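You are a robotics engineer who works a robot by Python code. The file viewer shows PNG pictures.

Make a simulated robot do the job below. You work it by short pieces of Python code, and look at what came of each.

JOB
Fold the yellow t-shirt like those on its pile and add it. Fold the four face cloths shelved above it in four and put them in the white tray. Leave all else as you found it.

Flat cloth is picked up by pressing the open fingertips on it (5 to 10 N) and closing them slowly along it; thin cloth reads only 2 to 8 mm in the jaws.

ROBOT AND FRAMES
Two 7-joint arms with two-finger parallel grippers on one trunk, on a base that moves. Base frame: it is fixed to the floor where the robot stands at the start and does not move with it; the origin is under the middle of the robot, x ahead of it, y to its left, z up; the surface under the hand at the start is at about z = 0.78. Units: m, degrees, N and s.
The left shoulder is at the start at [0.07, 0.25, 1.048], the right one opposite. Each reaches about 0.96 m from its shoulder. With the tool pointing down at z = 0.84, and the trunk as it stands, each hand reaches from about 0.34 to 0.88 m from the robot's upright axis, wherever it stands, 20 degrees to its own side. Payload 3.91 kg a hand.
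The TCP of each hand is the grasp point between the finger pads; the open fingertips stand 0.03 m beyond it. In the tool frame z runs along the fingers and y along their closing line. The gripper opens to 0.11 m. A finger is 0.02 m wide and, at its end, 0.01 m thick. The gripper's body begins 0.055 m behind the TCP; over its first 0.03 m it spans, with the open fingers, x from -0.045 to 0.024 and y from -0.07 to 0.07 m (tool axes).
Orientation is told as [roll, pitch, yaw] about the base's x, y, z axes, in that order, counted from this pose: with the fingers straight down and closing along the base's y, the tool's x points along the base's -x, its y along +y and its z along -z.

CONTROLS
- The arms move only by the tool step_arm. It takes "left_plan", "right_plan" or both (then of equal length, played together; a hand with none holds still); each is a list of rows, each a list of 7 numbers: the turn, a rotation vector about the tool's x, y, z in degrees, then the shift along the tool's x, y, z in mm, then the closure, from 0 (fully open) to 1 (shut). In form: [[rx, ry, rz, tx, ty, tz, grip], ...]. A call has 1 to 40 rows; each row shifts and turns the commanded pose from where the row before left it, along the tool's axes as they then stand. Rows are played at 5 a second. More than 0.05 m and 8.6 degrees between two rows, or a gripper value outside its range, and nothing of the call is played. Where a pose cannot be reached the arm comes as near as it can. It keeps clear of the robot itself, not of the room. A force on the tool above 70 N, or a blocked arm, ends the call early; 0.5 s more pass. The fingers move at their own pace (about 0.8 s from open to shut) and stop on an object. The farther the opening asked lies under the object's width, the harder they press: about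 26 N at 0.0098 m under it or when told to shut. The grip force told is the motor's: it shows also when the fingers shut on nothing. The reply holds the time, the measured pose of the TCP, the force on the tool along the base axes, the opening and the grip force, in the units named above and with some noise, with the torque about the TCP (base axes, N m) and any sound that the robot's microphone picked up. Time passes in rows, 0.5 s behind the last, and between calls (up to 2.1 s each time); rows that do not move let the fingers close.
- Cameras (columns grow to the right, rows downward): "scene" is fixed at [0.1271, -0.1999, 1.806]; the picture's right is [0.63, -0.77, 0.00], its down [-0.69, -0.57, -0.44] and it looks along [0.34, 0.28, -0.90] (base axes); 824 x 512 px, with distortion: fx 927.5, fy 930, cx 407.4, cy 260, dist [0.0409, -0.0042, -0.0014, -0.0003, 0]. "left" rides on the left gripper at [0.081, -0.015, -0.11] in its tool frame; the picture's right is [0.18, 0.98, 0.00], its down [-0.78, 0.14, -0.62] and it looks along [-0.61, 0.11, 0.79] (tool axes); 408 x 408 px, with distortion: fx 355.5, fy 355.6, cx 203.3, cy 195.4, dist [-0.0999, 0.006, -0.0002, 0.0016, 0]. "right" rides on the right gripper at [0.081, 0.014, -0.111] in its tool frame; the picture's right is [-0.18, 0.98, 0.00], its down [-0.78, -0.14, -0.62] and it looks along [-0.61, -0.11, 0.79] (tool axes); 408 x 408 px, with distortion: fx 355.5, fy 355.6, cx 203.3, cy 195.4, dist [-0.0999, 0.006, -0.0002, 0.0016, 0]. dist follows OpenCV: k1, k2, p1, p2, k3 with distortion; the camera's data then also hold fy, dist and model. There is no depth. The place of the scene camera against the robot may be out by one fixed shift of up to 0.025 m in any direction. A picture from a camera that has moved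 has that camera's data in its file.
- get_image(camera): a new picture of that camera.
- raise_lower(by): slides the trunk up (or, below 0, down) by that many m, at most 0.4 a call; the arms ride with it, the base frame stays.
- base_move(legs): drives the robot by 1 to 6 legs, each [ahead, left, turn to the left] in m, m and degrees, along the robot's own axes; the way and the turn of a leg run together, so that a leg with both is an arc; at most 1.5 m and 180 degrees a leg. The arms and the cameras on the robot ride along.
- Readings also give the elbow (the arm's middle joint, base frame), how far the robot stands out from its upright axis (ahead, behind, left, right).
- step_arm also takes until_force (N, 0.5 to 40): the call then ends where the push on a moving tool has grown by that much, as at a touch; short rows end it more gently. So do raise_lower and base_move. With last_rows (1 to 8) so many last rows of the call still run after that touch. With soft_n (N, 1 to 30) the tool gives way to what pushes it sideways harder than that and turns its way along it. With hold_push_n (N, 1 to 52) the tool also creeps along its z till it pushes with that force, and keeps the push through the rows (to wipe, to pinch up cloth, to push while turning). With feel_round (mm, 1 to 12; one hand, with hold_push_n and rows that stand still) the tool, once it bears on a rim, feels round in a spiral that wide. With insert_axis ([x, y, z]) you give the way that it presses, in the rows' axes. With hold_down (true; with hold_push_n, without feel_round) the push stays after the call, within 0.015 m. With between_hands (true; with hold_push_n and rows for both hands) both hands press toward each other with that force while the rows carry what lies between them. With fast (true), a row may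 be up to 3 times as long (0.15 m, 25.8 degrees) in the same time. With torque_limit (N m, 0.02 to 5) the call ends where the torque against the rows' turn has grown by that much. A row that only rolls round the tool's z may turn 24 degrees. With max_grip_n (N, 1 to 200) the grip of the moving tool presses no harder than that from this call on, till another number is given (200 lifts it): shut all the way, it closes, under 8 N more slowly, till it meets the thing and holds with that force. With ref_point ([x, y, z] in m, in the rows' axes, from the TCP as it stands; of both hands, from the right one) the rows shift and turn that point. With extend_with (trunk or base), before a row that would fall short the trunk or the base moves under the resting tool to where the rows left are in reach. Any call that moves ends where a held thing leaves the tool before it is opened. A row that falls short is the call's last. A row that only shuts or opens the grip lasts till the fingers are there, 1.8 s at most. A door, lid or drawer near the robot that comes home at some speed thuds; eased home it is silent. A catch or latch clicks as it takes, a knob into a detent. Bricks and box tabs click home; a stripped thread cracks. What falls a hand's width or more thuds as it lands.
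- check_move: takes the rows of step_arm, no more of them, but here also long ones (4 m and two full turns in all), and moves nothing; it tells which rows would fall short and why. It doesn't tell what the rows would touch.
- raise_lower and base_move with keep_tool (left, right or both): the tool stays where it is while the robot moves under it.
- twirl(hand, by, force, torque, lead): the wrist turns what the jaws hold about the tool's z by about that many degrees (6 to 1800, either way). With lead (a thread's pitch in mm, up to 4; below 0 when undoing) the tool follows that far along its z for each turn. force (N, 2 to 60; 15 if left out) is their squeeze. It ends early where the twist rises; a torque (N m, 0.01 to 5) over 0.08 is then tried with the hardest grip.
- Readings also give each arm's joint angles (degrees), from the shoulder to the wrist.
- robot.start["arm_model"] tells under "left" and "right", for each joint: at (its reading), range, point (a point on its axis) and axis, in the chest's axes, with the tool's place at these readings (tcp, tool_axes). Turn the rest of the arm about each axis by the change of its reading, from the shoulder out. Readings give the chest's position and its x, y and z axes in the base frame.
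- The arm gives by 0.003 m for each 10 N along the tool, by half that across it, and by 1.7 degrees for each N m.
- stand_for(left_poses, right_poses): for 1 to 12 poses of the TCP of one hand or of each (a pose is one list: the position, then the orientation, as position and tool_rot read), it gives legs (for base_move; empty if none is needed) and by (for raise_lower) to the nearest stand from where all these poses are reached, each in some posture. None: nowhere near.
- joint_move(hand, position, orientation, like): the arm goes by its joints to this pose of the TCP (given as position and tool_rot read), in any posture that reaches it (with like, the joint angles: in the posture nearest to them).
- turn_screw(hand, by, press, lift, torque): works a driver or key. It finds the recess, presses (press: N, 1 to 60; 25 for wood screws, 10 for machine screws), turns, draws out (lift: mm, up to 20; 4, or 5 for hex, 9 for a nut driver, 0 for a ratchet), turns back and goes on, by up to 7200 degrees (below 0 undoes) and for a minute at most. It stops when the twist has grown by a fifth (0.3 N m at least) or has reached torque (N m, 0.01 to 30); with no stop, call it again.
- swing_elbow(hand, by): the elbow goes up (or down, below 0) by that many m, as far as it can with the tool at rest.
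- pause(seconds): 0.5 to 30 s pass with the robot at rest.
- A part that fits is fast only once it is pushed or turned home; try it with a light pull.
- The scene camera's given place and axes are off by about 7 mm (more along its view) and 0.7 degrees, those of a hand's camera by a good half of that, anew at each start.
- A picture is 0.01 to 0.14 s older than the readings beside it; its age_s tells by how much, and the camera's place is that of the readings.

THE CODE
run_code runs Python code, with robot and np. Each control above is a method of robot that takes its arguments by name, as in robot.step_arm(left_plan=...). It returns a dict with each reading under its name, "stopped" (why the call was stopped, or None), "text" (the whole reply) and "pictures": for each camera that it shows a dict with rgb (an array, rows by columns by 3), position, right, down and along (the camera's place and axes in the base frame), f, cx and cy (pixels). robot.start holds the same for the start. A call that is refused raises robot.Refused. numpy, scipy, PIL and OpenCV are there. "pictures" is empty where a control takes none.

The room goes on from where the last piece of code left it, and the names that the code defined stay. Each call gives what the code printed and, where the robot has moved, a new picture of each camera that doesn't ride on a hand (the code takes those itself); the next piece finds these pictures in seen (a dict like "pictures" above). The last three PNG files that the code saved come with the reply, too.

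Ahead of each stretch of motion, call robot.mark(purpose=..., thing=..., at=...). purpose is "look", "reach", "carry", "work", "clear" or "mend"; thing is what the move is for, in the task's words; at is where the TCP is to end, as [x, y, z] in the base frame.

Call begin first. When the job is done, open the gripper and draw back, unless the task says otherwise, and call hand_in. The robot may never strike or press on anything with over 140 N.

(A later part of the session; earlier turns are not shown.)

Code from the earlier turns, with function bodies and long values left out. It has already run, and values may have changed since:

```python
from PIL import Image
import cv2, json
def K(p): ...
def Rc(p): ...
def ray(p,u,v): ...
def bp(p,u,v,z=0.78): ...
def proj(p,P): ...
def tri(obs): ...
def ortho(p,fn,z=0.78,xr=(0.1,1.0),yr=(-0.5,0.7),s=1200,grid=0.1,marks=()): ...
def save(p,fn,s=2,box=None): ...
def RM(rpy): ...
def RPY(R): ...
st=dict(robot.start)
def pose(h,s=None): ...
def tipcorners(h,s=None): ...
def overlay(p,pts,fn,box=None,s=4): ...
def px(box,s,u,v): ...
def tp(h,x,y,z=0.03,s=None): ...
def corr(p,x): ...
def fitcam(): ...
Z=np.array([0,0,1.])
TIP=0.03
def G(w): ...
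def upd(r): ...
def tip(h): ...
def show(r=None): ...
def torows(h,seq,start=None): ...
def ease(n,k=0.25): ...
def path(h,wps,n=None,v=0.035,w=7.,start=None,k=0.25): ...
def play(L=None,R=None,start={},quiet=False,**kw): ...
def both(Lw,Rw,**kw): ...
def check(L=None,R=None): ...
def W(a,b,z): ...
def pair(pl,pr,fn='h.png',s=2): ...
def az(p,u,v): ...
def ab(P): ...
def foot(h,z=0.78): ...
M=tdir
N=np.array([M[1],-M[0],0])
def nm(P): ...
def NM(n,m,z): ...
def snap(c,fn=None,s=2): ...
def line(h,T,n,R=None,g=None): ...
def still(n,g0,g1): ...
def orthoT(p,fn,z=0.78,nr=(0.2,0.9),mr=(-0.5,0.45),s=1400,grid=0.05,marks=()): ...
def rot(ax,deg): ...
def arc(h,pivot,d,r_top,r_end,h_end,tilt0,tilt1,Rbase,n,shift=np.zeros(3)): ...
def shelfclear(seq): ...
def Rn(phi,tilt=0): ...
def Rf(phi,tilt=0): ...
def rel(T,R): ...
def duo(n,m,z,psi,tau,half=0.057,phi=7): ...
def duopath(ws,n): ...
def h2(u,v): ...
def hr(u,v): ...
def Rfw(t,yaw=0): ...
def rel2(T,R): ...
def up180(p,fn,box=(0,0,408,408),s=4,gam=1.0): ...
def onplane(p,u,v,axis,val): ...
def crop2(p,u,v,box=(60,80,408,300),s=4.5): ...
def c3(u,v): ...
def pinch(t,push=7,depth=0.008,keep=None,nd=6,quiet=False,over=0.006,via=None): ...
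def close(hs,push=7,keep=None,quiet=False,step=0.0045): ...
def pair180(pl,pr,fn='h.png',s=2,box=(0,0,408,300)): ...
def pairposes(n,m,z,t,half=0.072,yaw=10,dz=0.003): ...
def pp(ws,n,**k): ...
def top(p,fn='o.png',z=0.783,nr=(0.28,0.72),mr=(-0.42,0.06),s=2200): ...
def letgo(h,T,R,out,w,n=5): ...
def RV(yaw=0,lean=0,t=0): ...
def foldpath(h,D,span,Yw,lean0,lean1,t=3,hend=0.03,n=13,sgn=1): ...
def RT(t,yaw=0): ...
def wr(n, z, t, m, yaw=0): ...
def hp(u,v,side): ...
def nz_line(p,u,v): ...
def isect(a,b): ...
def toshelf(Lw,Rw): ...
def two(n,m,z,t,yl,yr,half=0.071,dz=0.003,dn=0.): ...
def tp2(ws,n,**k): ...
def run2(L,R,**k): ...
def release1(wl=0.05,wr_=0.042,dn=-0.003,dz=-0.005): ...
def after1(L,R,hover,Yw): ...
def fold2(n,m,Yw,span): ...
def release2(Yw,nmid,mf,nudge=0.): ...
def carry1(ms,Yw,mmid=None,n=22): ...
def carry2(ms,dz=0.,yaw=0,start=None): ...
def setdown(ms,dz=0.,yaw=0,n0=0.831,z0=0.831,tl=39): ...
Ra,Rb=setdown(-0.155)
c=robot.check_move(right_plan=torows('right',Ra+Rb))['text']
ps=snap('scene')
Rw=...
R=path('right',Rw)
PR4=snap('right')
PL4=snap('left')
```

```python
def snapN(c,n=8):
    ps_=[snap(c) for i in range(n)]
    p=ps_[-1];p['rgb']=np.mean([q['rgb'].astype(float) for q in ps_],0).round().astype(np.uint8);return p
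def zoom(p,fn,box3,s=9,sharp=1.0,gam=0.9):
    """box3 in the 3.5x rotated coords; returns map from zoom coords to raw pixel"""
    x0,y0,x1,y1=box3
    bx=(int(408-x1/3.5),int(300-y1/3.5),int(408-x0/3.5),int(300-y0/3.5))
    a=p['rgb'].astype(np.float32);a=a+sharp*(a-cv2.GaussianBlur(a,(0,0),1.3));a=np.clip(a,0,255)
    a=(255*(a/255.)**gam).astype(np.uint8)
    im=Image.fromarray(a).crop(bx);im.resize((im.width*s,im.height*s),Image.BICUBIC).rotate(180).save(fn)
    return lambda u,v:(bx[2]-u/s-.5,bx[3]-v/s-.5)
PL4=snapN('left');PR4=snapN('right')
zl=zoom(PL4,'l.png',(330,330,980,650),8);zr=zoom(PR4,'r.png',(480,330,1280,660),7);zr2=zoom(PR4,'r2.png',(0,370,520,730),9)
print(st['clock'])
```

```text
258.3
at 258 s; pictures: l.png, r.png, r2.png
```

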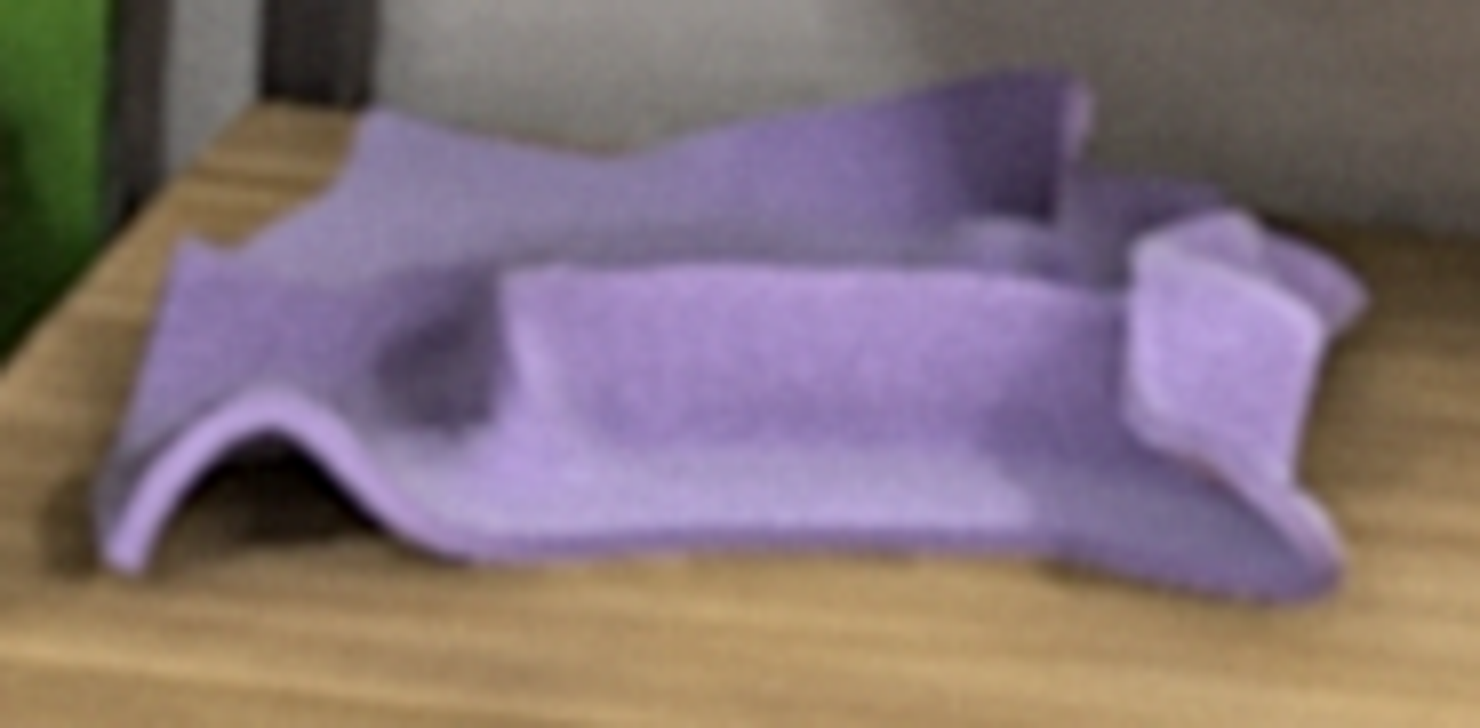

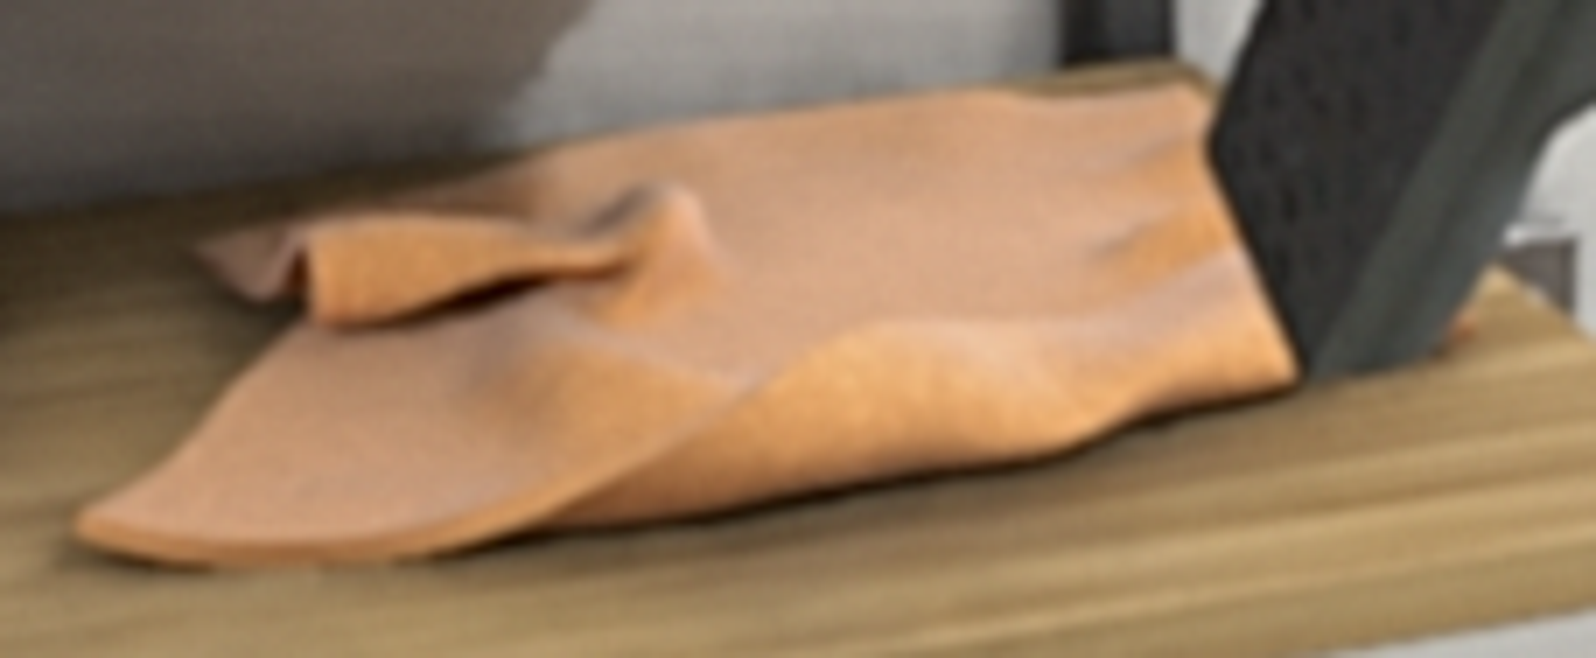

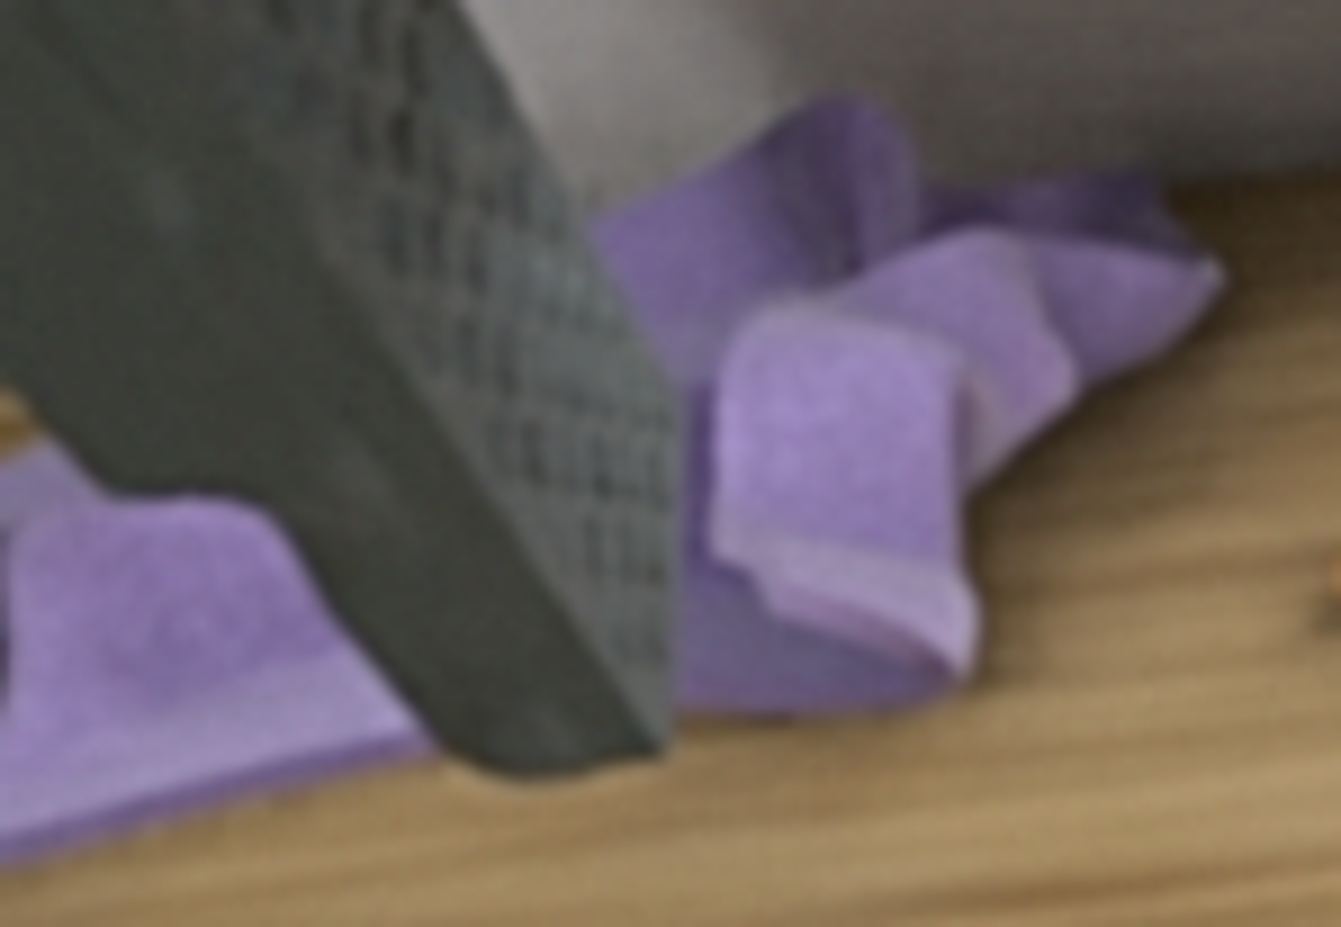

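```python
def T2(a,b,pl=None,pr=None):
    X,e=tri([(pl or PL4,*a),(pr or PR4,*b)]);return nm(X).tolist(),np.round(e,4).tolist()
print('FRc',T2(zl(1140,425),zr2(722,555)))
print('fold',T2(zl(1335,575),zr2(965,672)))
print('ridge flap',T2(zl(1150,245),zr2(770,312)))
print('ridge flap R',T2(zl(1320,320),zr2(958,355)))
print('back crest',T2(zl(1070,75),zr2(850,95)))
print('R point',T2(zl(1365,298),zr2(1220,272)))
print('ridge L',T2(zl(505,275),zr2(15,520)))
print('or FL',T2(c3(1057,590),zr(78,525)))
print('or BL',T2(c3(1008,467),zr(195,248)))
for z in(1.29,1.30,1.31):
    print(z,'shelf FL',nm(bp(PL4,*c3(243,608),z)),'FR',nm(bp(PR4,*c3(1388,578),z)),'BL',nm(bp(PL4,*c3(445,380),z)),'BR',nm(bp(PR4,*c3(1075,365),z)))
    print('  purple FL',nm(bp(PL4,*zl(120,572),z)),'archfoot',nm(bp(PL4,*zl(460,560),z)),nm(bp(PL4,*zl(1050,555),z)),'BL',nm(bp(PL4,*zl(375,115),z)))
    print('  orange',[nm(bp(PR4,*zr(*q),z)).tolist() for q in[(78,535),(400,562),(560,530),(1060,455),(1295,385),(1470,335),(1190,90)]])
print(nm(PL4['position']),nm(PR4['position']))
```

```text
FRc ([0.727, -0.056, 1.327], [0.0027, 0.0027])
fold ([0.714, -0.086, 1.312], [0.0033, 0.0033])
ridge flap ([0.761, -0.058, 1.346], [0.0038, 0.0038])
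ridge flap R ([0.749, -0.084, 1.34], [0.004, 0.004])
back crest ([0.852, -0.051, 1.35], [0.0047, 0.0047])
R point ([0.827, -0.108, 1.32], [0.005, 0.005])
ridge L ([0.747, 0.043, 1.335], [0.0042, 0.0042])
or FL ([0.713, -0.134, 1.317], [0.0049, 0.0049])
or BL ([0.854, -0.15, 1.314], [0.0054, 0.0054])
1.29 shelf FL [0.683 0.131 1.29 ] FR [ 0.696 -0.414  1.29 ] BL [0.96  0.125 1.29 ] BR [ 0.987 -0.416  1.29 ]
  purple FL [0.712 0.093 1.29 ] archfoot [0.729 0.045 1.29 ] [ 0.753 -0.048  1.29 ] BL [0.965 0.098 1.29 ]
  orange [[0.782, -0.125, 1.29], [0.751, -0.183, 1.29], [0.755, -0.212, 1.29], [0.755, -0.304, 1.29], [0.769, -0.355, 1.29], [0.78, -0.396, 1.29], [0.964, -0.409, 1.29]]
1.3 shelf FL [0.664 0.124 1.3  ] FR [ 0.678 -0.402  1.3  ] BL [0.926 0.118 1.3  ] BR [ 0.954 -0.404  1.3  ]
  purple FL [0.692 0.088 1.3  ] archfoot [0.708 0.042 1.3  ] [ 0.731 -0.045  1.3  ] BL [0.931 0.093 1.3  ]
  orange [[0.759, -0.128, 1.3], [0.73, -0.183, 1.3], [0.733, -0.211, 1.3], [0.734, -0.298, 1.3], [0.747, -0.346, 1.3], [0.757, -0.384, 1.3], [0.932, -0.397, 1.3]]
1.31 shelf FL [0.645 0.117 1.31 ] FR [ 0.66 -0.39  1.31] BL [0.893 0.111 1.31 ] BR [ 0.921 -0.392  1.31 ]
  purple FL [0.671 0.083 1.31 ] archfoot [0.686 0.04  1.31 ] [ 0.708 -0.043  1.31 ] BL [0.897 0.088 1.31 ]
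  orange [[0.737, -0.131, 1.31], [0.709, -0.183, 1.31], [0.712, -0.209, 1.31], [0.712, -0.291, 1.31], [0.725, -0.337, 1.31], [0.735, -0.373, 1.31], [0.9, -0.385, 1.31]]
[3.270e-01 1.000e-03 1.478e+00] [ 0.35  -0.18   1.481]
at 258 s; pictures: none, as the robot has not moved
```

```python
def Rroll(t,yaw,roll):
    R=Rfw(t,yaw);return rot(R[:,2],-roll)@R      # roll>0: the right-hand end of the closing line goes up
Rr=Rroll(62,24,40);print('y axis',nm(Rr[:,1]),'x',nm(Rr[:,0]),'z',nm(Rr[:,2]))
Lw=[(NM(0.635,0.048,1.365),Rfw(55,24),G(0.04))]
Rw=[(NM(0.665,-0.098,1.36),Rr,G(0.04))]
L,R=both(Lw,Rw);check(L,R)
Rg=path('right',[(NM(0.735,-0.06,1.322),Rr,G(0.04))],start=R[-1],n=5)
check(L+[L[-1]]*5,R+Rg)
```

```text
y axis [-0.587  0.577 -0.568] x [-0.067 -0.733 -0.676] z [ 0.807  0.359 -0.469]
every row is in reach
every row is in reach
at 258 s; pictures: scene
```

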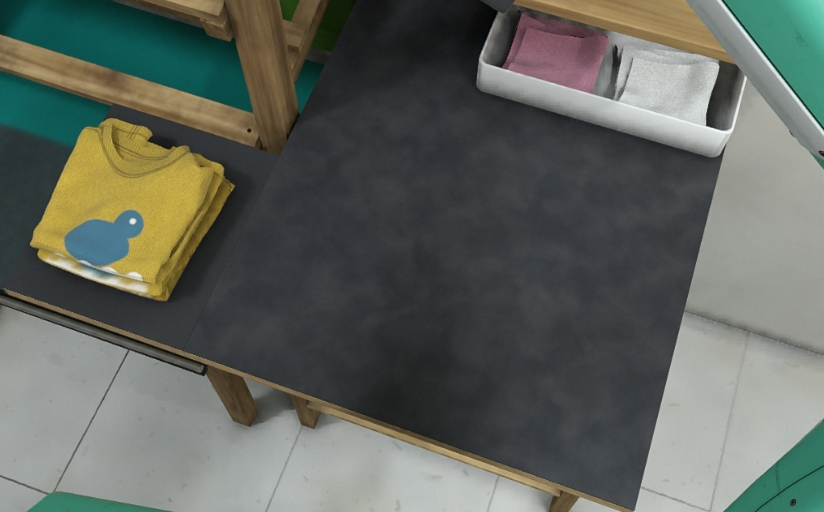

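```python
Rr=Rroll(63,18,38)
Lw=[(NM(0.625,0.056,1.375),Rfw(50,18),G(0.045))]
Rw=[(NM(0.668,-0.088,1.358),Rr,G(0.042))]
robot.mark(purpose='reach',thing='purple face cloth: front corners',at=(NM(0.735,-0.06,1.322)-Rr[:,2]*TIP).tolist())
toshelf(Lw,Rw)
PL5=snap('left');PR5=snap('right')
up180(PL5,'l.png',(0,0,408,300),3.5,0.9);up180(PR5,'r.png',(0,0,408,300),3.5,0.9)
```

```text
every row is in reach 11
t 262.2 stopped: None
  left tip [0.5726 0.2556 1.3753] rot [0.3, -50.2, 36.4] F [-0.7, 0.6, 0.8] w 0.0442 gf 0.0 q [148.3, 7.6, -113.7, 59.7, 105.6, -78.6, 52.5] el [0.1041, 0.253, 1.38]
  right tip [0.6609 0.132  1.3571] rot [-50.3, -44.4, 96.6] F [0.0, -0.3, 0.7] w 0.041 gf 0.1 q [134.3, 26.5, -91.1, 80.3, 78.3, -73.6, 13.7] el [0.496, -0.3221, 1.301]
  * left joints allow a turn about the tool's z of: [220.0, -120.0]
  * right joints allow a turn about the tool's z of: [160.0, -180.0]
at 262 s; pictures: scene, l.png, r.png
```

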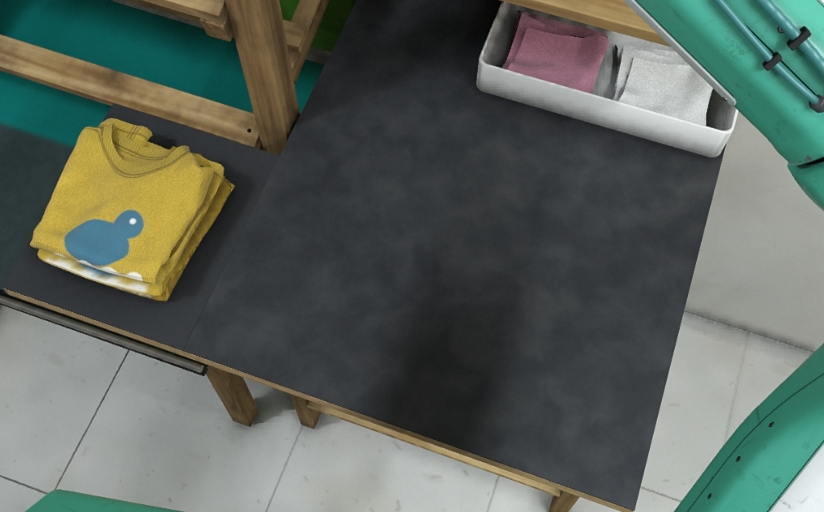

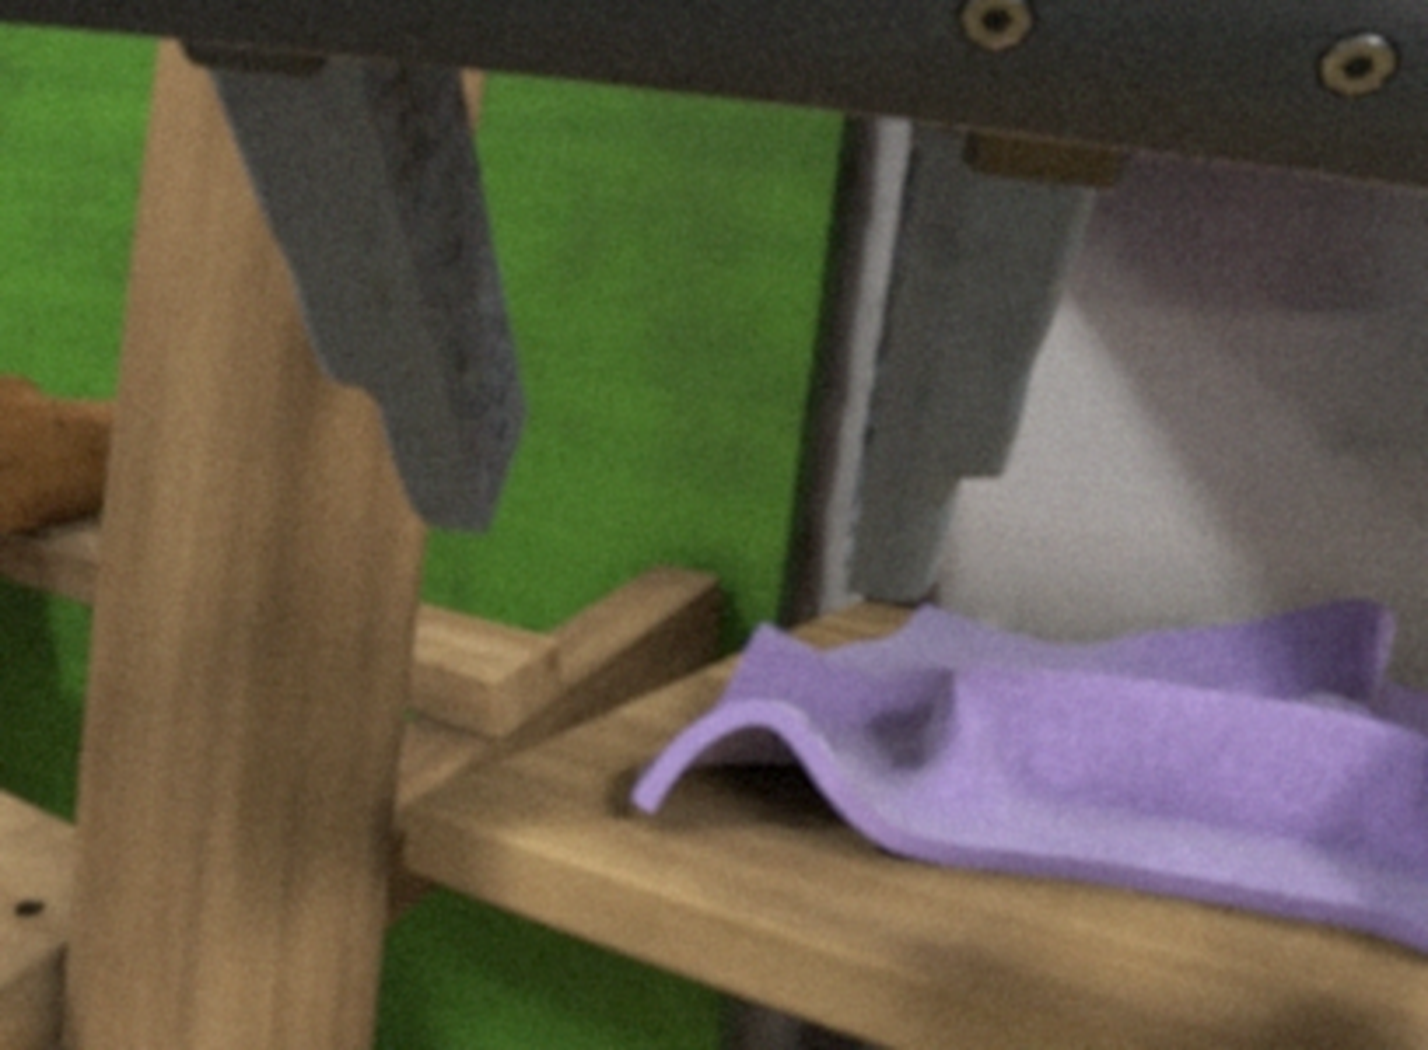

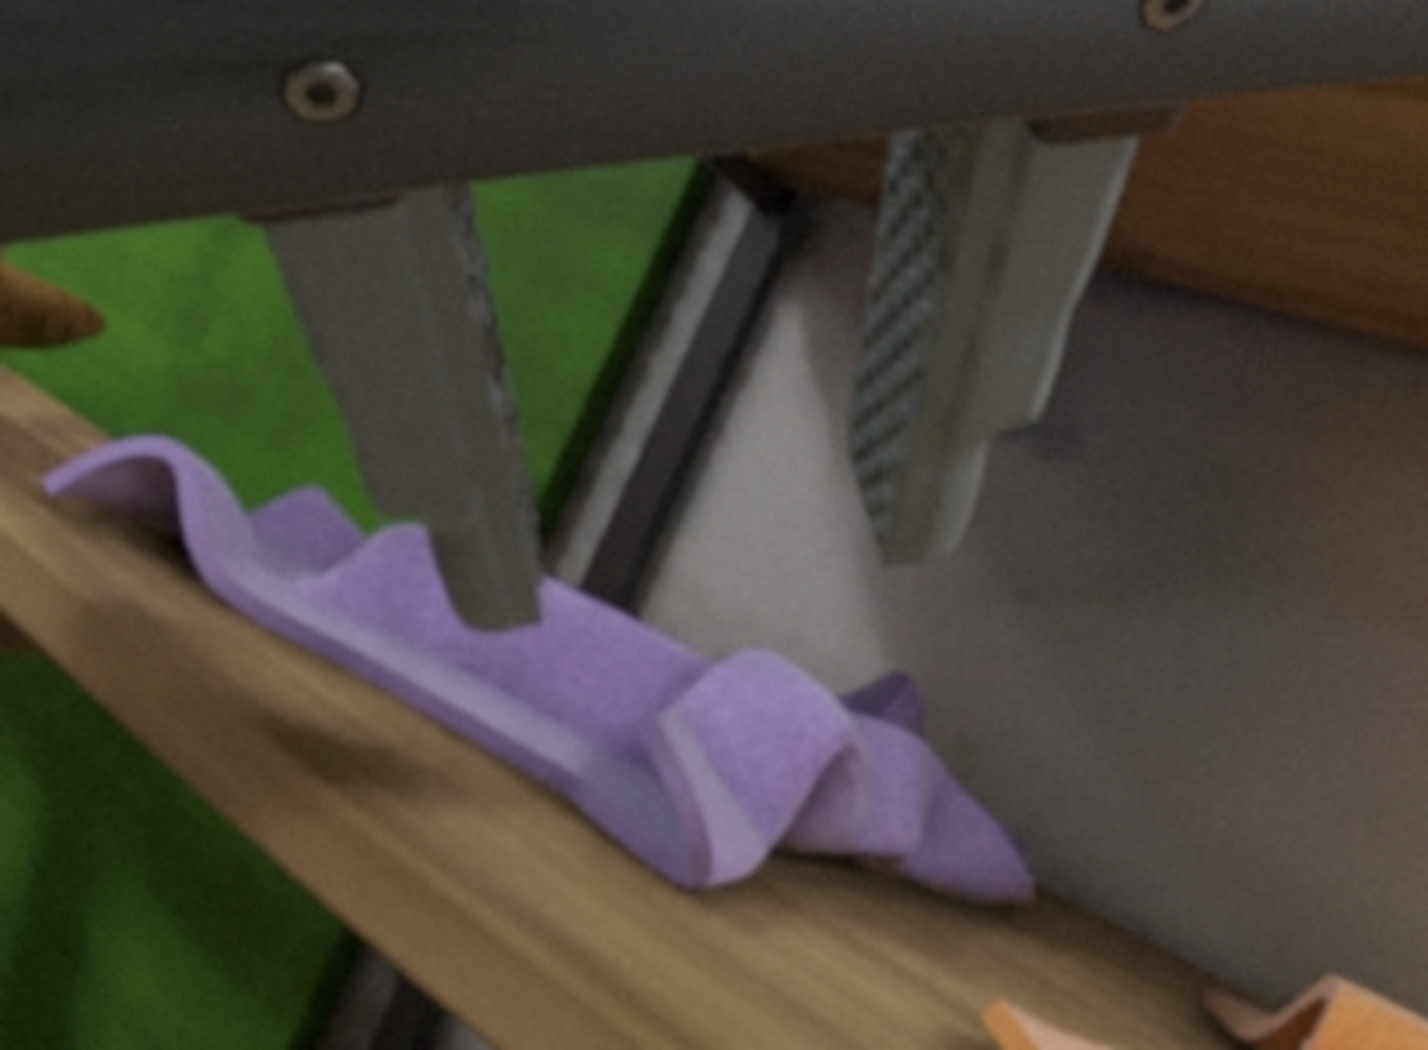

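```python
def TT(*obs):
    X,e=tri([(p,*uv) for p,uv in obs]);return np.round([X@N,X@M,X[2]],4).tolist(),np.round(e,4).tolist()
print('FR corner',TT((PR4,zr2(722,555)),(PR5,c3(660,716))))
print('  3 views',TT((PR4,zr2(722,555)),(PR5,c3(660,716)),(PL4,zl(1140,425))))
print('fold',TT((PR4,zr2(960,672)),(PR5,c3(705,880))))
print('ridge flap L',TT((PR4,zr2(775,308)),(PR5,c3(750,652))))
print('ridge flap R',TT((PR4,zr2(958,355)),(PR5,c3(850,735))))
print('or FL',TT((PR4,zr(78,525)),(PR5,c3(990,1008))))
print('FL corner',TT((PL4,zl(122,562)),(PL5,c3(645,803))), TT((PR5,c3(48,485)),(PL5,c3(645,803))))
print('crest',TT((PL4,zl(270,400)),(PL5,c3(755,706))), TT((PR5,c3(150,440)),(PL5,c3(755,706))))
print('shelf FL',TT((PL4,c3(243,608)),(PL5,c3(402,815))))
for z in(1.30,1.305,1.31):
    print(z,'R front edge',nm(bp(PR5,*c3(60,585),z)),nm(bp(PR5,*c3(600,1030),z)),'cloth edge',[nm(bp(PR5,*c3(*q),z)).tolist() for q in[(230,605),(560,795),(690,888)]])
    print(z,'L front edge',nm(bp(PL5,*c3(402,815),z)),nm(bp(PL5,*c3(900,985),z)),'cloth',[nm(bp(PL5,*c3(*q),z)).tolist() for q in[(645,812),(895,852),(1350,922)]])
print('third shelf',nm(onplane(PR5,*c3(1110,272),N,0.935)),nm(onplane(PR5,*c3(1420,348),N,0.935)))
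```

```text
FR corner ([0.7472, -0.0489, 1.3215], [0.0004, 0.0004])
  3 views ([0.7331, -0.0556, 1.3243], [0.0036, 0.0013, 0.0026])
fold ([0.7386, -0.0778, 1.3029], [0.002, 0.002])
ridge flap L ([0.7754, -0.0506, 1.3418], [0.0052, 0.0052])
ridge flap R ([0.7778, -0.076, 1.3333], [0.002, 0.002])
or FL ([0.7491, -0.1288, 1.3061], [0.0004, 0.0004])
FL corner ([0.6903, 0.0873, 1.3037], [0.0012, 0.0012]) ([0.6892, 0.0864, 1.3053], [0.0001, 0.0001])
crest ([0.6926, 0.0683, 1.3283], [0.0004, 0.0004]) ([0.6975, 0.0702, 1.3256], [0.0013, 0.0013])
shelf FL ([0.6651, 0.1248, 1.2993], [0.0002, 0.0002])
1.3 R front edge [0.665 0.028 1.3  ] [ 0.664 -0.107  1.3  ] cloth edge [[0.714, 0.042, 1.3], [0.737, -0.041, 1.3], [0.734, -0.077, 1.3]]
1.3 L front edge [0.663 0.124 1.3  ] [0.664 0.027 1.3  ] cloth [[0.697, 0.09, 1.3], [0.714, 0.043, 1.3], [0.74, -0.043, 1.3]]
1.305 R front edge [0.653 0.011 1.305] [ 0.653 -0.113  1.305] cloth edge [[0.698, 0.023, 1.305], [0.72, -0.053, 1.305], [0.716, -0.085, 1.305]]
1.305 L front edge [0.654 0.117 1.305] [0.655 0.025 1.305] cloth [[0.686, 0.085, 1.305], [0.702, 0.04, 1.305], [0.727, -0.042, 1.305]]
1.31 R front edge [ 0.642 -0.007  1.31 ] [ 0.641 -0.119  1.31 ] cloth edge [[0.683, 0.005, 1.31], [0.702, -0.064, 1.31], [0.699, -0.094, 1.31]]
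1.31 L front edge [0.645 0.11  1.31 ] [0.646 0.024 1.31 ] cloth [[0.675, 0.08, 1.31], [0.69, 0.037, 1.31], [0.714, -0.04, 1.31]]
third shelf [ 0.935 -0.031  1.498] [ 0.935 -0.134  1.5  ]
at 262 s; pictures: none, as the robot has not moved
```

```python
print(nm(Rr[:,0]),nm(Rr[:,1]),nm(Rr[:,2]))
R=path('right',[(NM(0.722,-0.058,1.341),Rr,G(0.038)),(NM(0.757,-0.047,1.3295),Rr,G(0.036))],n=6)
check(R=R);play(R=R)
PL6=snap('left');PR6=snap('right')
up180(PL6,'l.png',(0,0,408,300),3.5,0.9);up180(PR6,'r.png',(0,0,408,300),3.5,0.8)
print([nm(c).tolist() for c in tipcorners('right')])
```

```text
[-0.15  -0.696 -0.702] [-0.509  0.663 -0.549] [ 0.847  0.275 -0.454]
every row is in reach
t 263.9 stopped: None
  left tip [0.5728 0.2559 1.3754] rot [0.3, -50.2, 36.4] F [-0.5, 0.5, 0.8] w 0.0442 gf 0.1 q [148.3, 7.6, -113.6, 59.6, 105.6, -78.7, 52.4] el [0.104, 0.2531, 1.379]
  right tip [0.7315 0.1995 1.3295] rot [-50.6, -44.5, 96.9] F [0.3, -0.1, 0.6] w 0.035 gf 0.1 q [128.2, 18.0, -93.8, 64.5, 76.6, -65.6, 7.7] el [0.5042, -0.2531, 1.2819]
  * right joints allow a turn about the tool's z of: [170.0, -180.0]
[[0.749, -0.028, 1.327], [0.744, -0.022, 1.321], [0.746, -0.042, 1.313], [0.741, -0.036, 1.307], [0.767, -0.052, 1.346], [0.772, -0.058, 1.352], [0.764, -0.066, 1.332], [0.769, -0.072, 1.338]]
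at 264 s; pictures: scene, l.png, r.png
```

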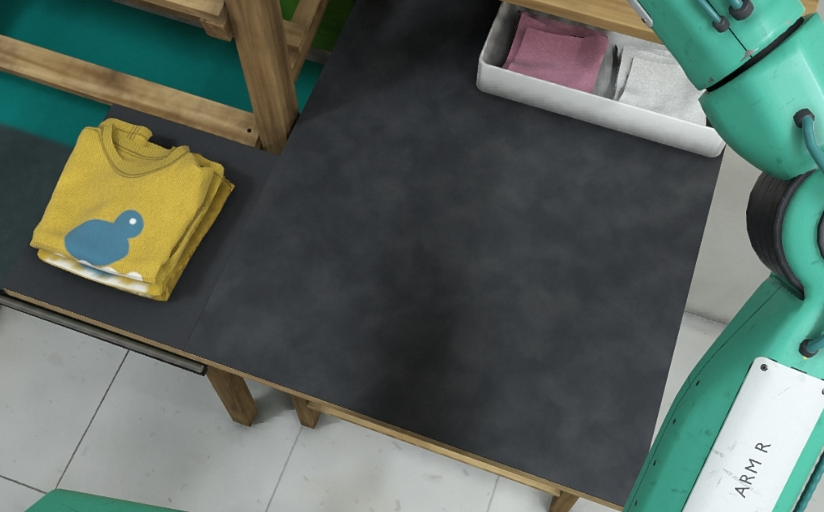

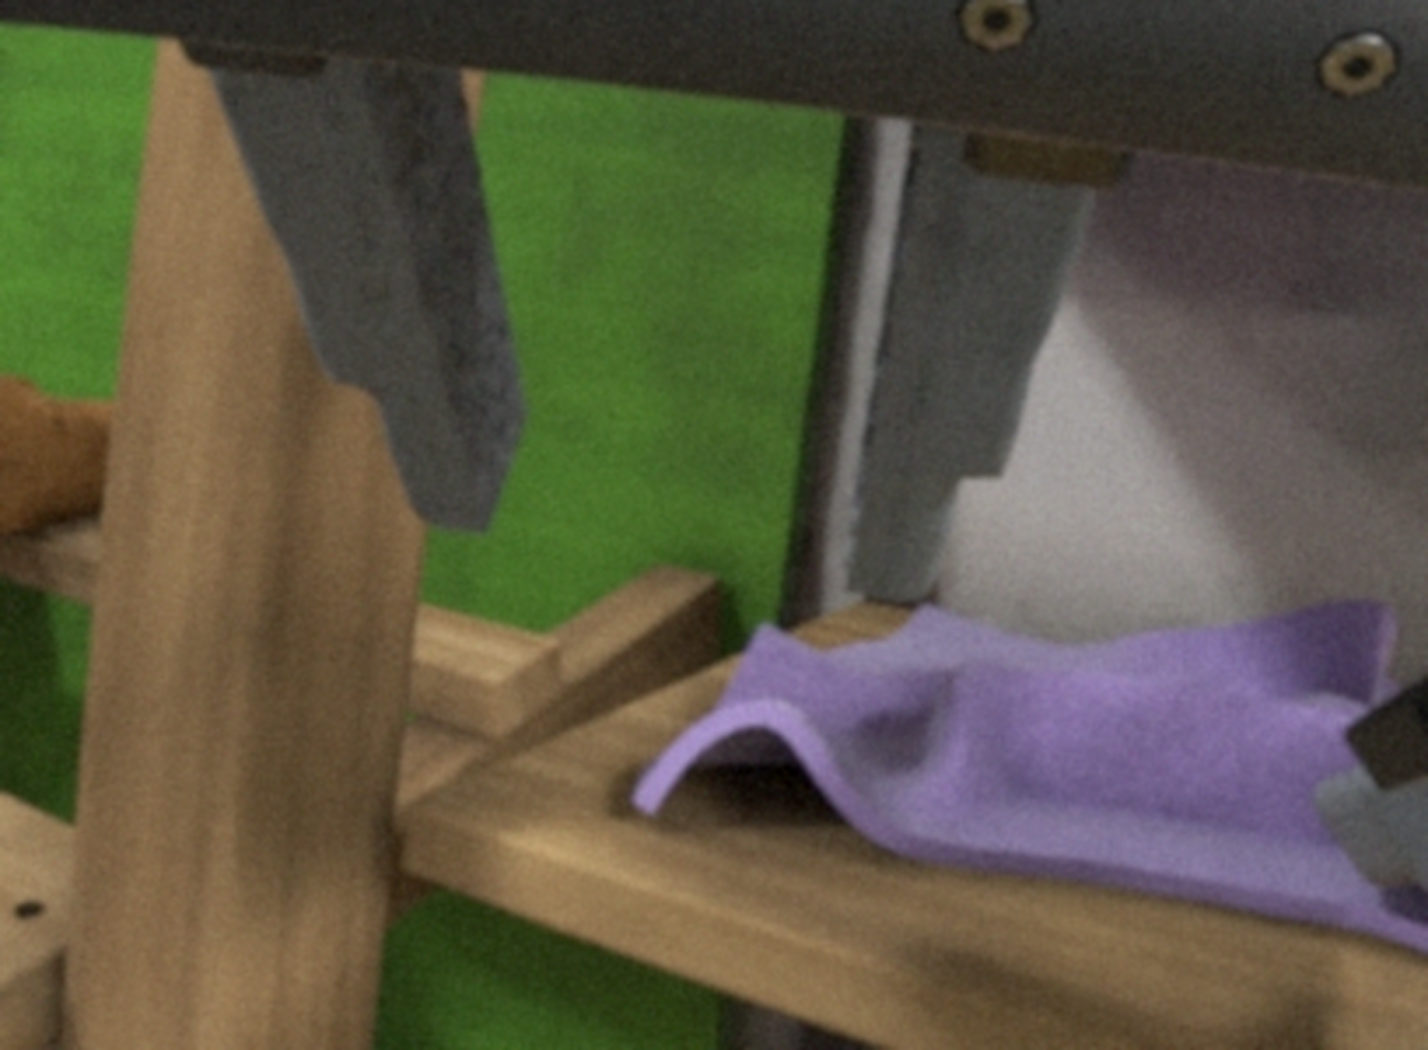

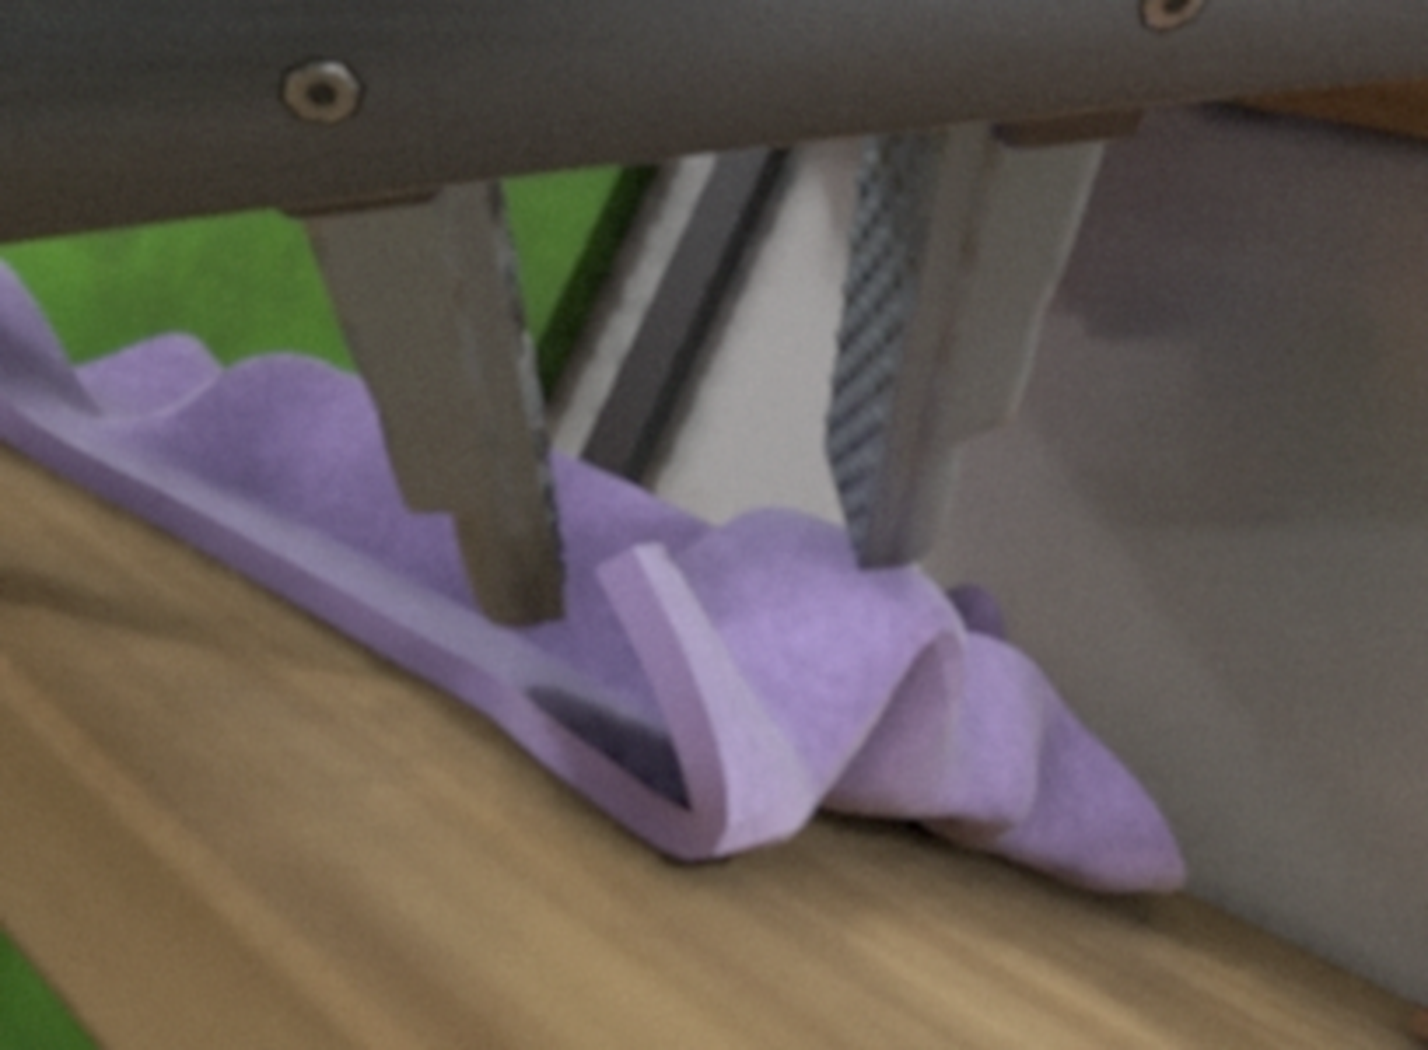

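```python
def intool(h,X):
    T,R=tip(h);return np.round(R.T@(X-T)*1000,1)
for nme,obs in dict(corner=[(PR5,c3(660,716)),(PR6,c3(632,556))],corner3=[(PR4,zr2(722,555)),(PR5,c3(660,716)),(PR6,c3(632,556))],fold=[(PR4,zr2(960,672)),(PR5,c3(705,880)),(PR6,c3(705,845))],ridgeR=[(PR5,c3(843,748)),(PR6,c3(940,632))]).items():
    X,e=tri([(p,*uv) for p,uv in obs]);print(nme,nm(X),np.round(e,4),intool('right',X))
print('fold on plane',nm(bp(PR6,*c3(690,858),1.30)),intool('right',bp(PR6,*c3(690,858),1.30)))
```

```text
corner [ 0.725 -0.062  1.325] [0.0002 0.0002] [ 18.1   9.3 -29.2]
corner3 [ 0.741 -0.051  1.323] [0.0007 0.0015 0.0011] [  9.4   8.6 -11.5]
fold [ 0.739 -0.077  1.302] [0.0029 0.001  0.0019] [ 42.9   4.5 -11.3]
ridgeR [ 0.76  -0.081  1.331] [0.0002 0.0002] [ 22.3 -25.4  -7.3]
fold on plane [ 0.734 -0.077  1.3  ] [ 45.1   8.2 -14.7]
at 264 s; pictures: none, as the robot has not moved
```

```python
T,Rc=tip('right');d=Rr@np.array([0.016,-0.002,0.002])
R=[(T+d*k,Rr,G(w)) for k,w in[(0.2,0.029),(0.45,0.021),(0.7,0.013),(0.95,0.011),(1,0),(1,0)]]
play(R=R)
PR7=snap('right');up180(PR7,'r.png',(0,0,408,300),3.5,0.8)
PL7=snap('left');up180(PL7,'l.png',(0,0,408,300),3.5,0.9)
```

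```text
t 270.4 stopped: None
  left tip [0.5729 0.256  1.3753] rot [0.3, -50.2, 36.4] F [-0.8, 1.1, 0.7] w 0.0442 gf 0.1 q [148.3, 7.6, -113.6, 59.6, 105.6, -78.7, 52.3] el [0.104, 0.2531, 1.379]
  right tip [0.7353 0.1888 1.3182] rot [-50.3, -44.5, 96.5] F [0.3, 0.1, 0.8] w 0.0032 gf 9.1 q [127.7, 20.2, -93.9, 67.4, 75.8, -65.5, 8.9] el [0.51, -0.266, 1.2772]
  * right joints allow a turn about the tool's z of: [170.0, -180.0]
Traceback (most recent call last):
  File "code83", line 4, in <module>
    PR7=snap('right');up180(PR7,'r.png',(0,0,408,300),3.5,0.8)
  File "code8", line 5, in snap
    p=corr(raw,XC if c=='scene' else HC[c]);p['raw']=raw;p['st']=dict(st)
  File "code4", line 14, in corr
    q=dict(p);Rr=Rc(p);dR=Rot.from_rotvec(x[3:6]).as_matrix()
                 ~~^^^
TypeError: 'numpy.ndarray' object is not callable
at 270 s; pictures: scene
```

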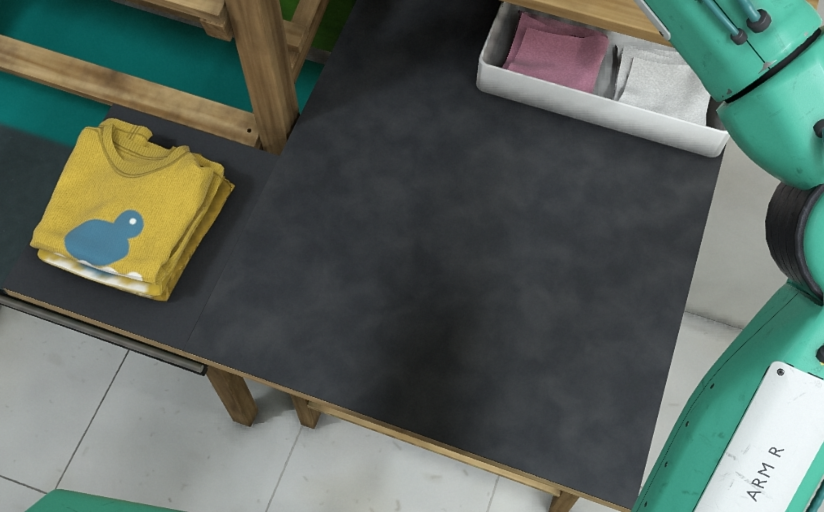

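```python
def Rc(p): return np.array([p['right'],p['down'],p['along']],float)
PR7=snap('right');up180(PR7,'r.png',(0,0,408,300),3.5,0.8)
PL7=snap('left');up180(PL7,'l.png',(0,0,408,300),3.5,0.9)
```

```text
at 270 s; pictures: r.png, l.png
```

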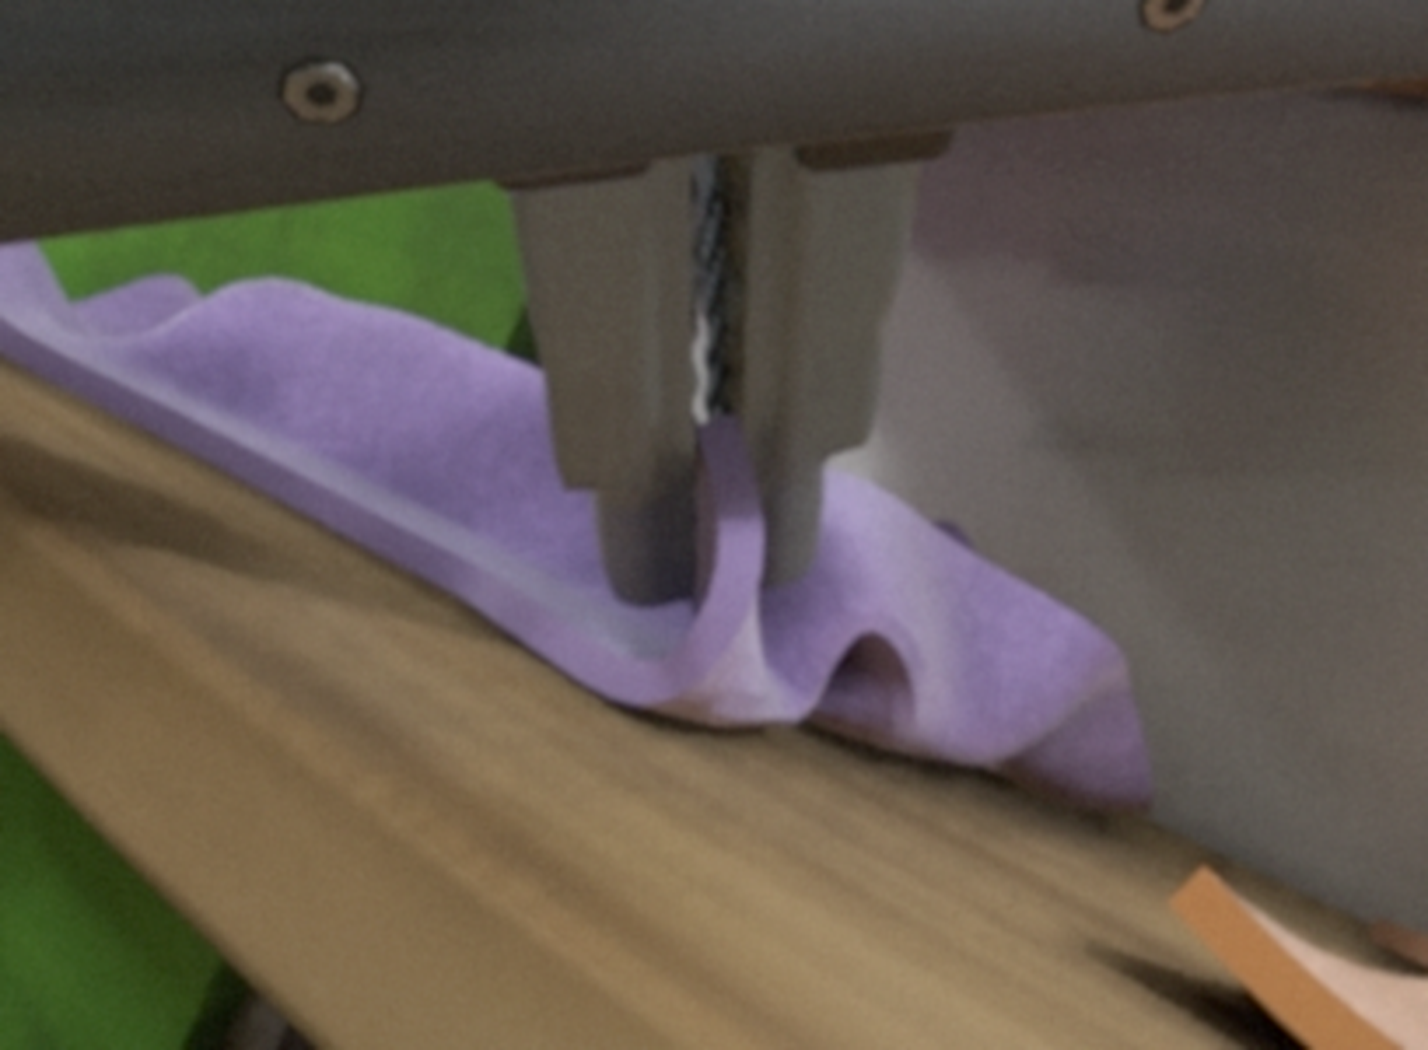

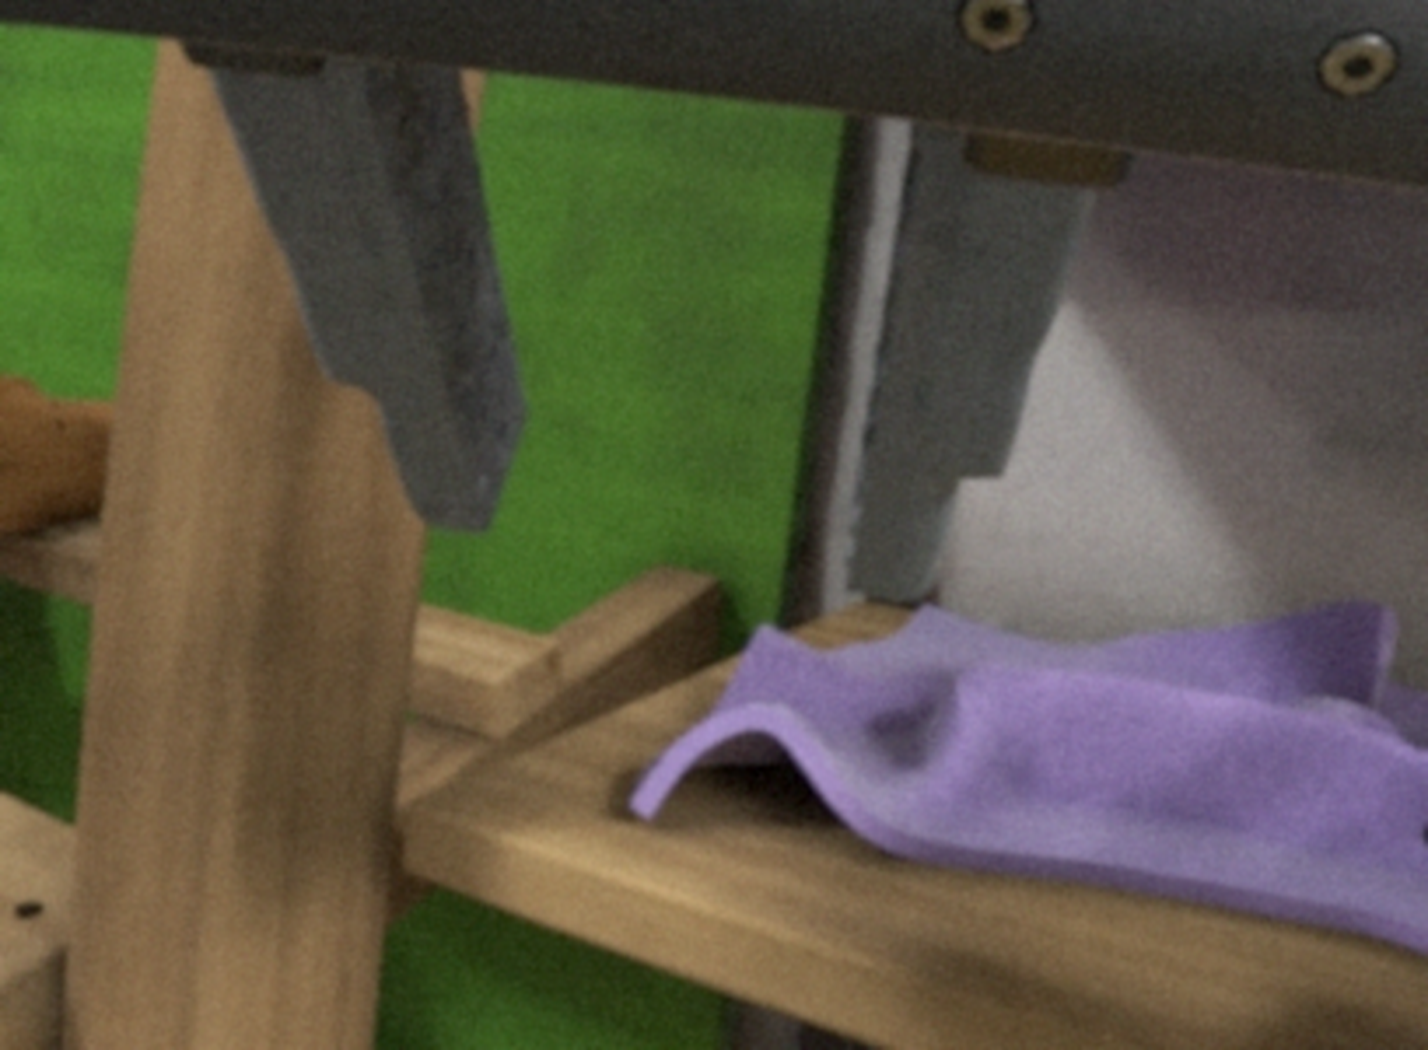

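```python
def vert(obs):
    A=[];b=[]
    for p,uv in obs:
        o,d=ray(p,*uv);o=np.array([o@N,o@M]);d=np.array([d@N,d@M]);nn=np.array([-d[1],d[0]])/np.linalg.norm(d);A.append(nn);b.append(nn@o)
    return np.linalg.lstsq(np.array(A),np.array(b),rcond=None)[0].round(4)
print('right silhouette',vert([(PL4,c3(221,560)),(PL5,c3(418,560))]))
print('left silhouette',vert([(PL4,c3(12,560)),(PL5,c3(103,520))]))
print('front right edge',vert([(PL4,c3(135,700)),(PL5,c3(235,700))]))
for n_ in(0.61,0.63,0.66): print(n_,nm(onplane(PL4,*c3(221,560),N,n_)),nm(onplane(PL5,*c3(418,560),N,n_)),nm(onplane(PL5,*c3(480,90),N,n_)))
```

```text
right silhouette [0.6754 0.1354]
left silhouette [0.6391 0.1819]
front right edge [0.6452 0.1501]
0.61 [0.61  0.11  1.341] [0.61  0.087 1.363] [0.61  0.087 1.425]
0.63 [0.63  0.118 1.331] [0.63  0.102 1.357] [0.63  0.101 1.428]
0.66 [0.66  0.129 1.317] [0.66  0.124 1.349] [0.66  0.123 1.434]
at 270 s; pictures: none, as the robot has not moved
```

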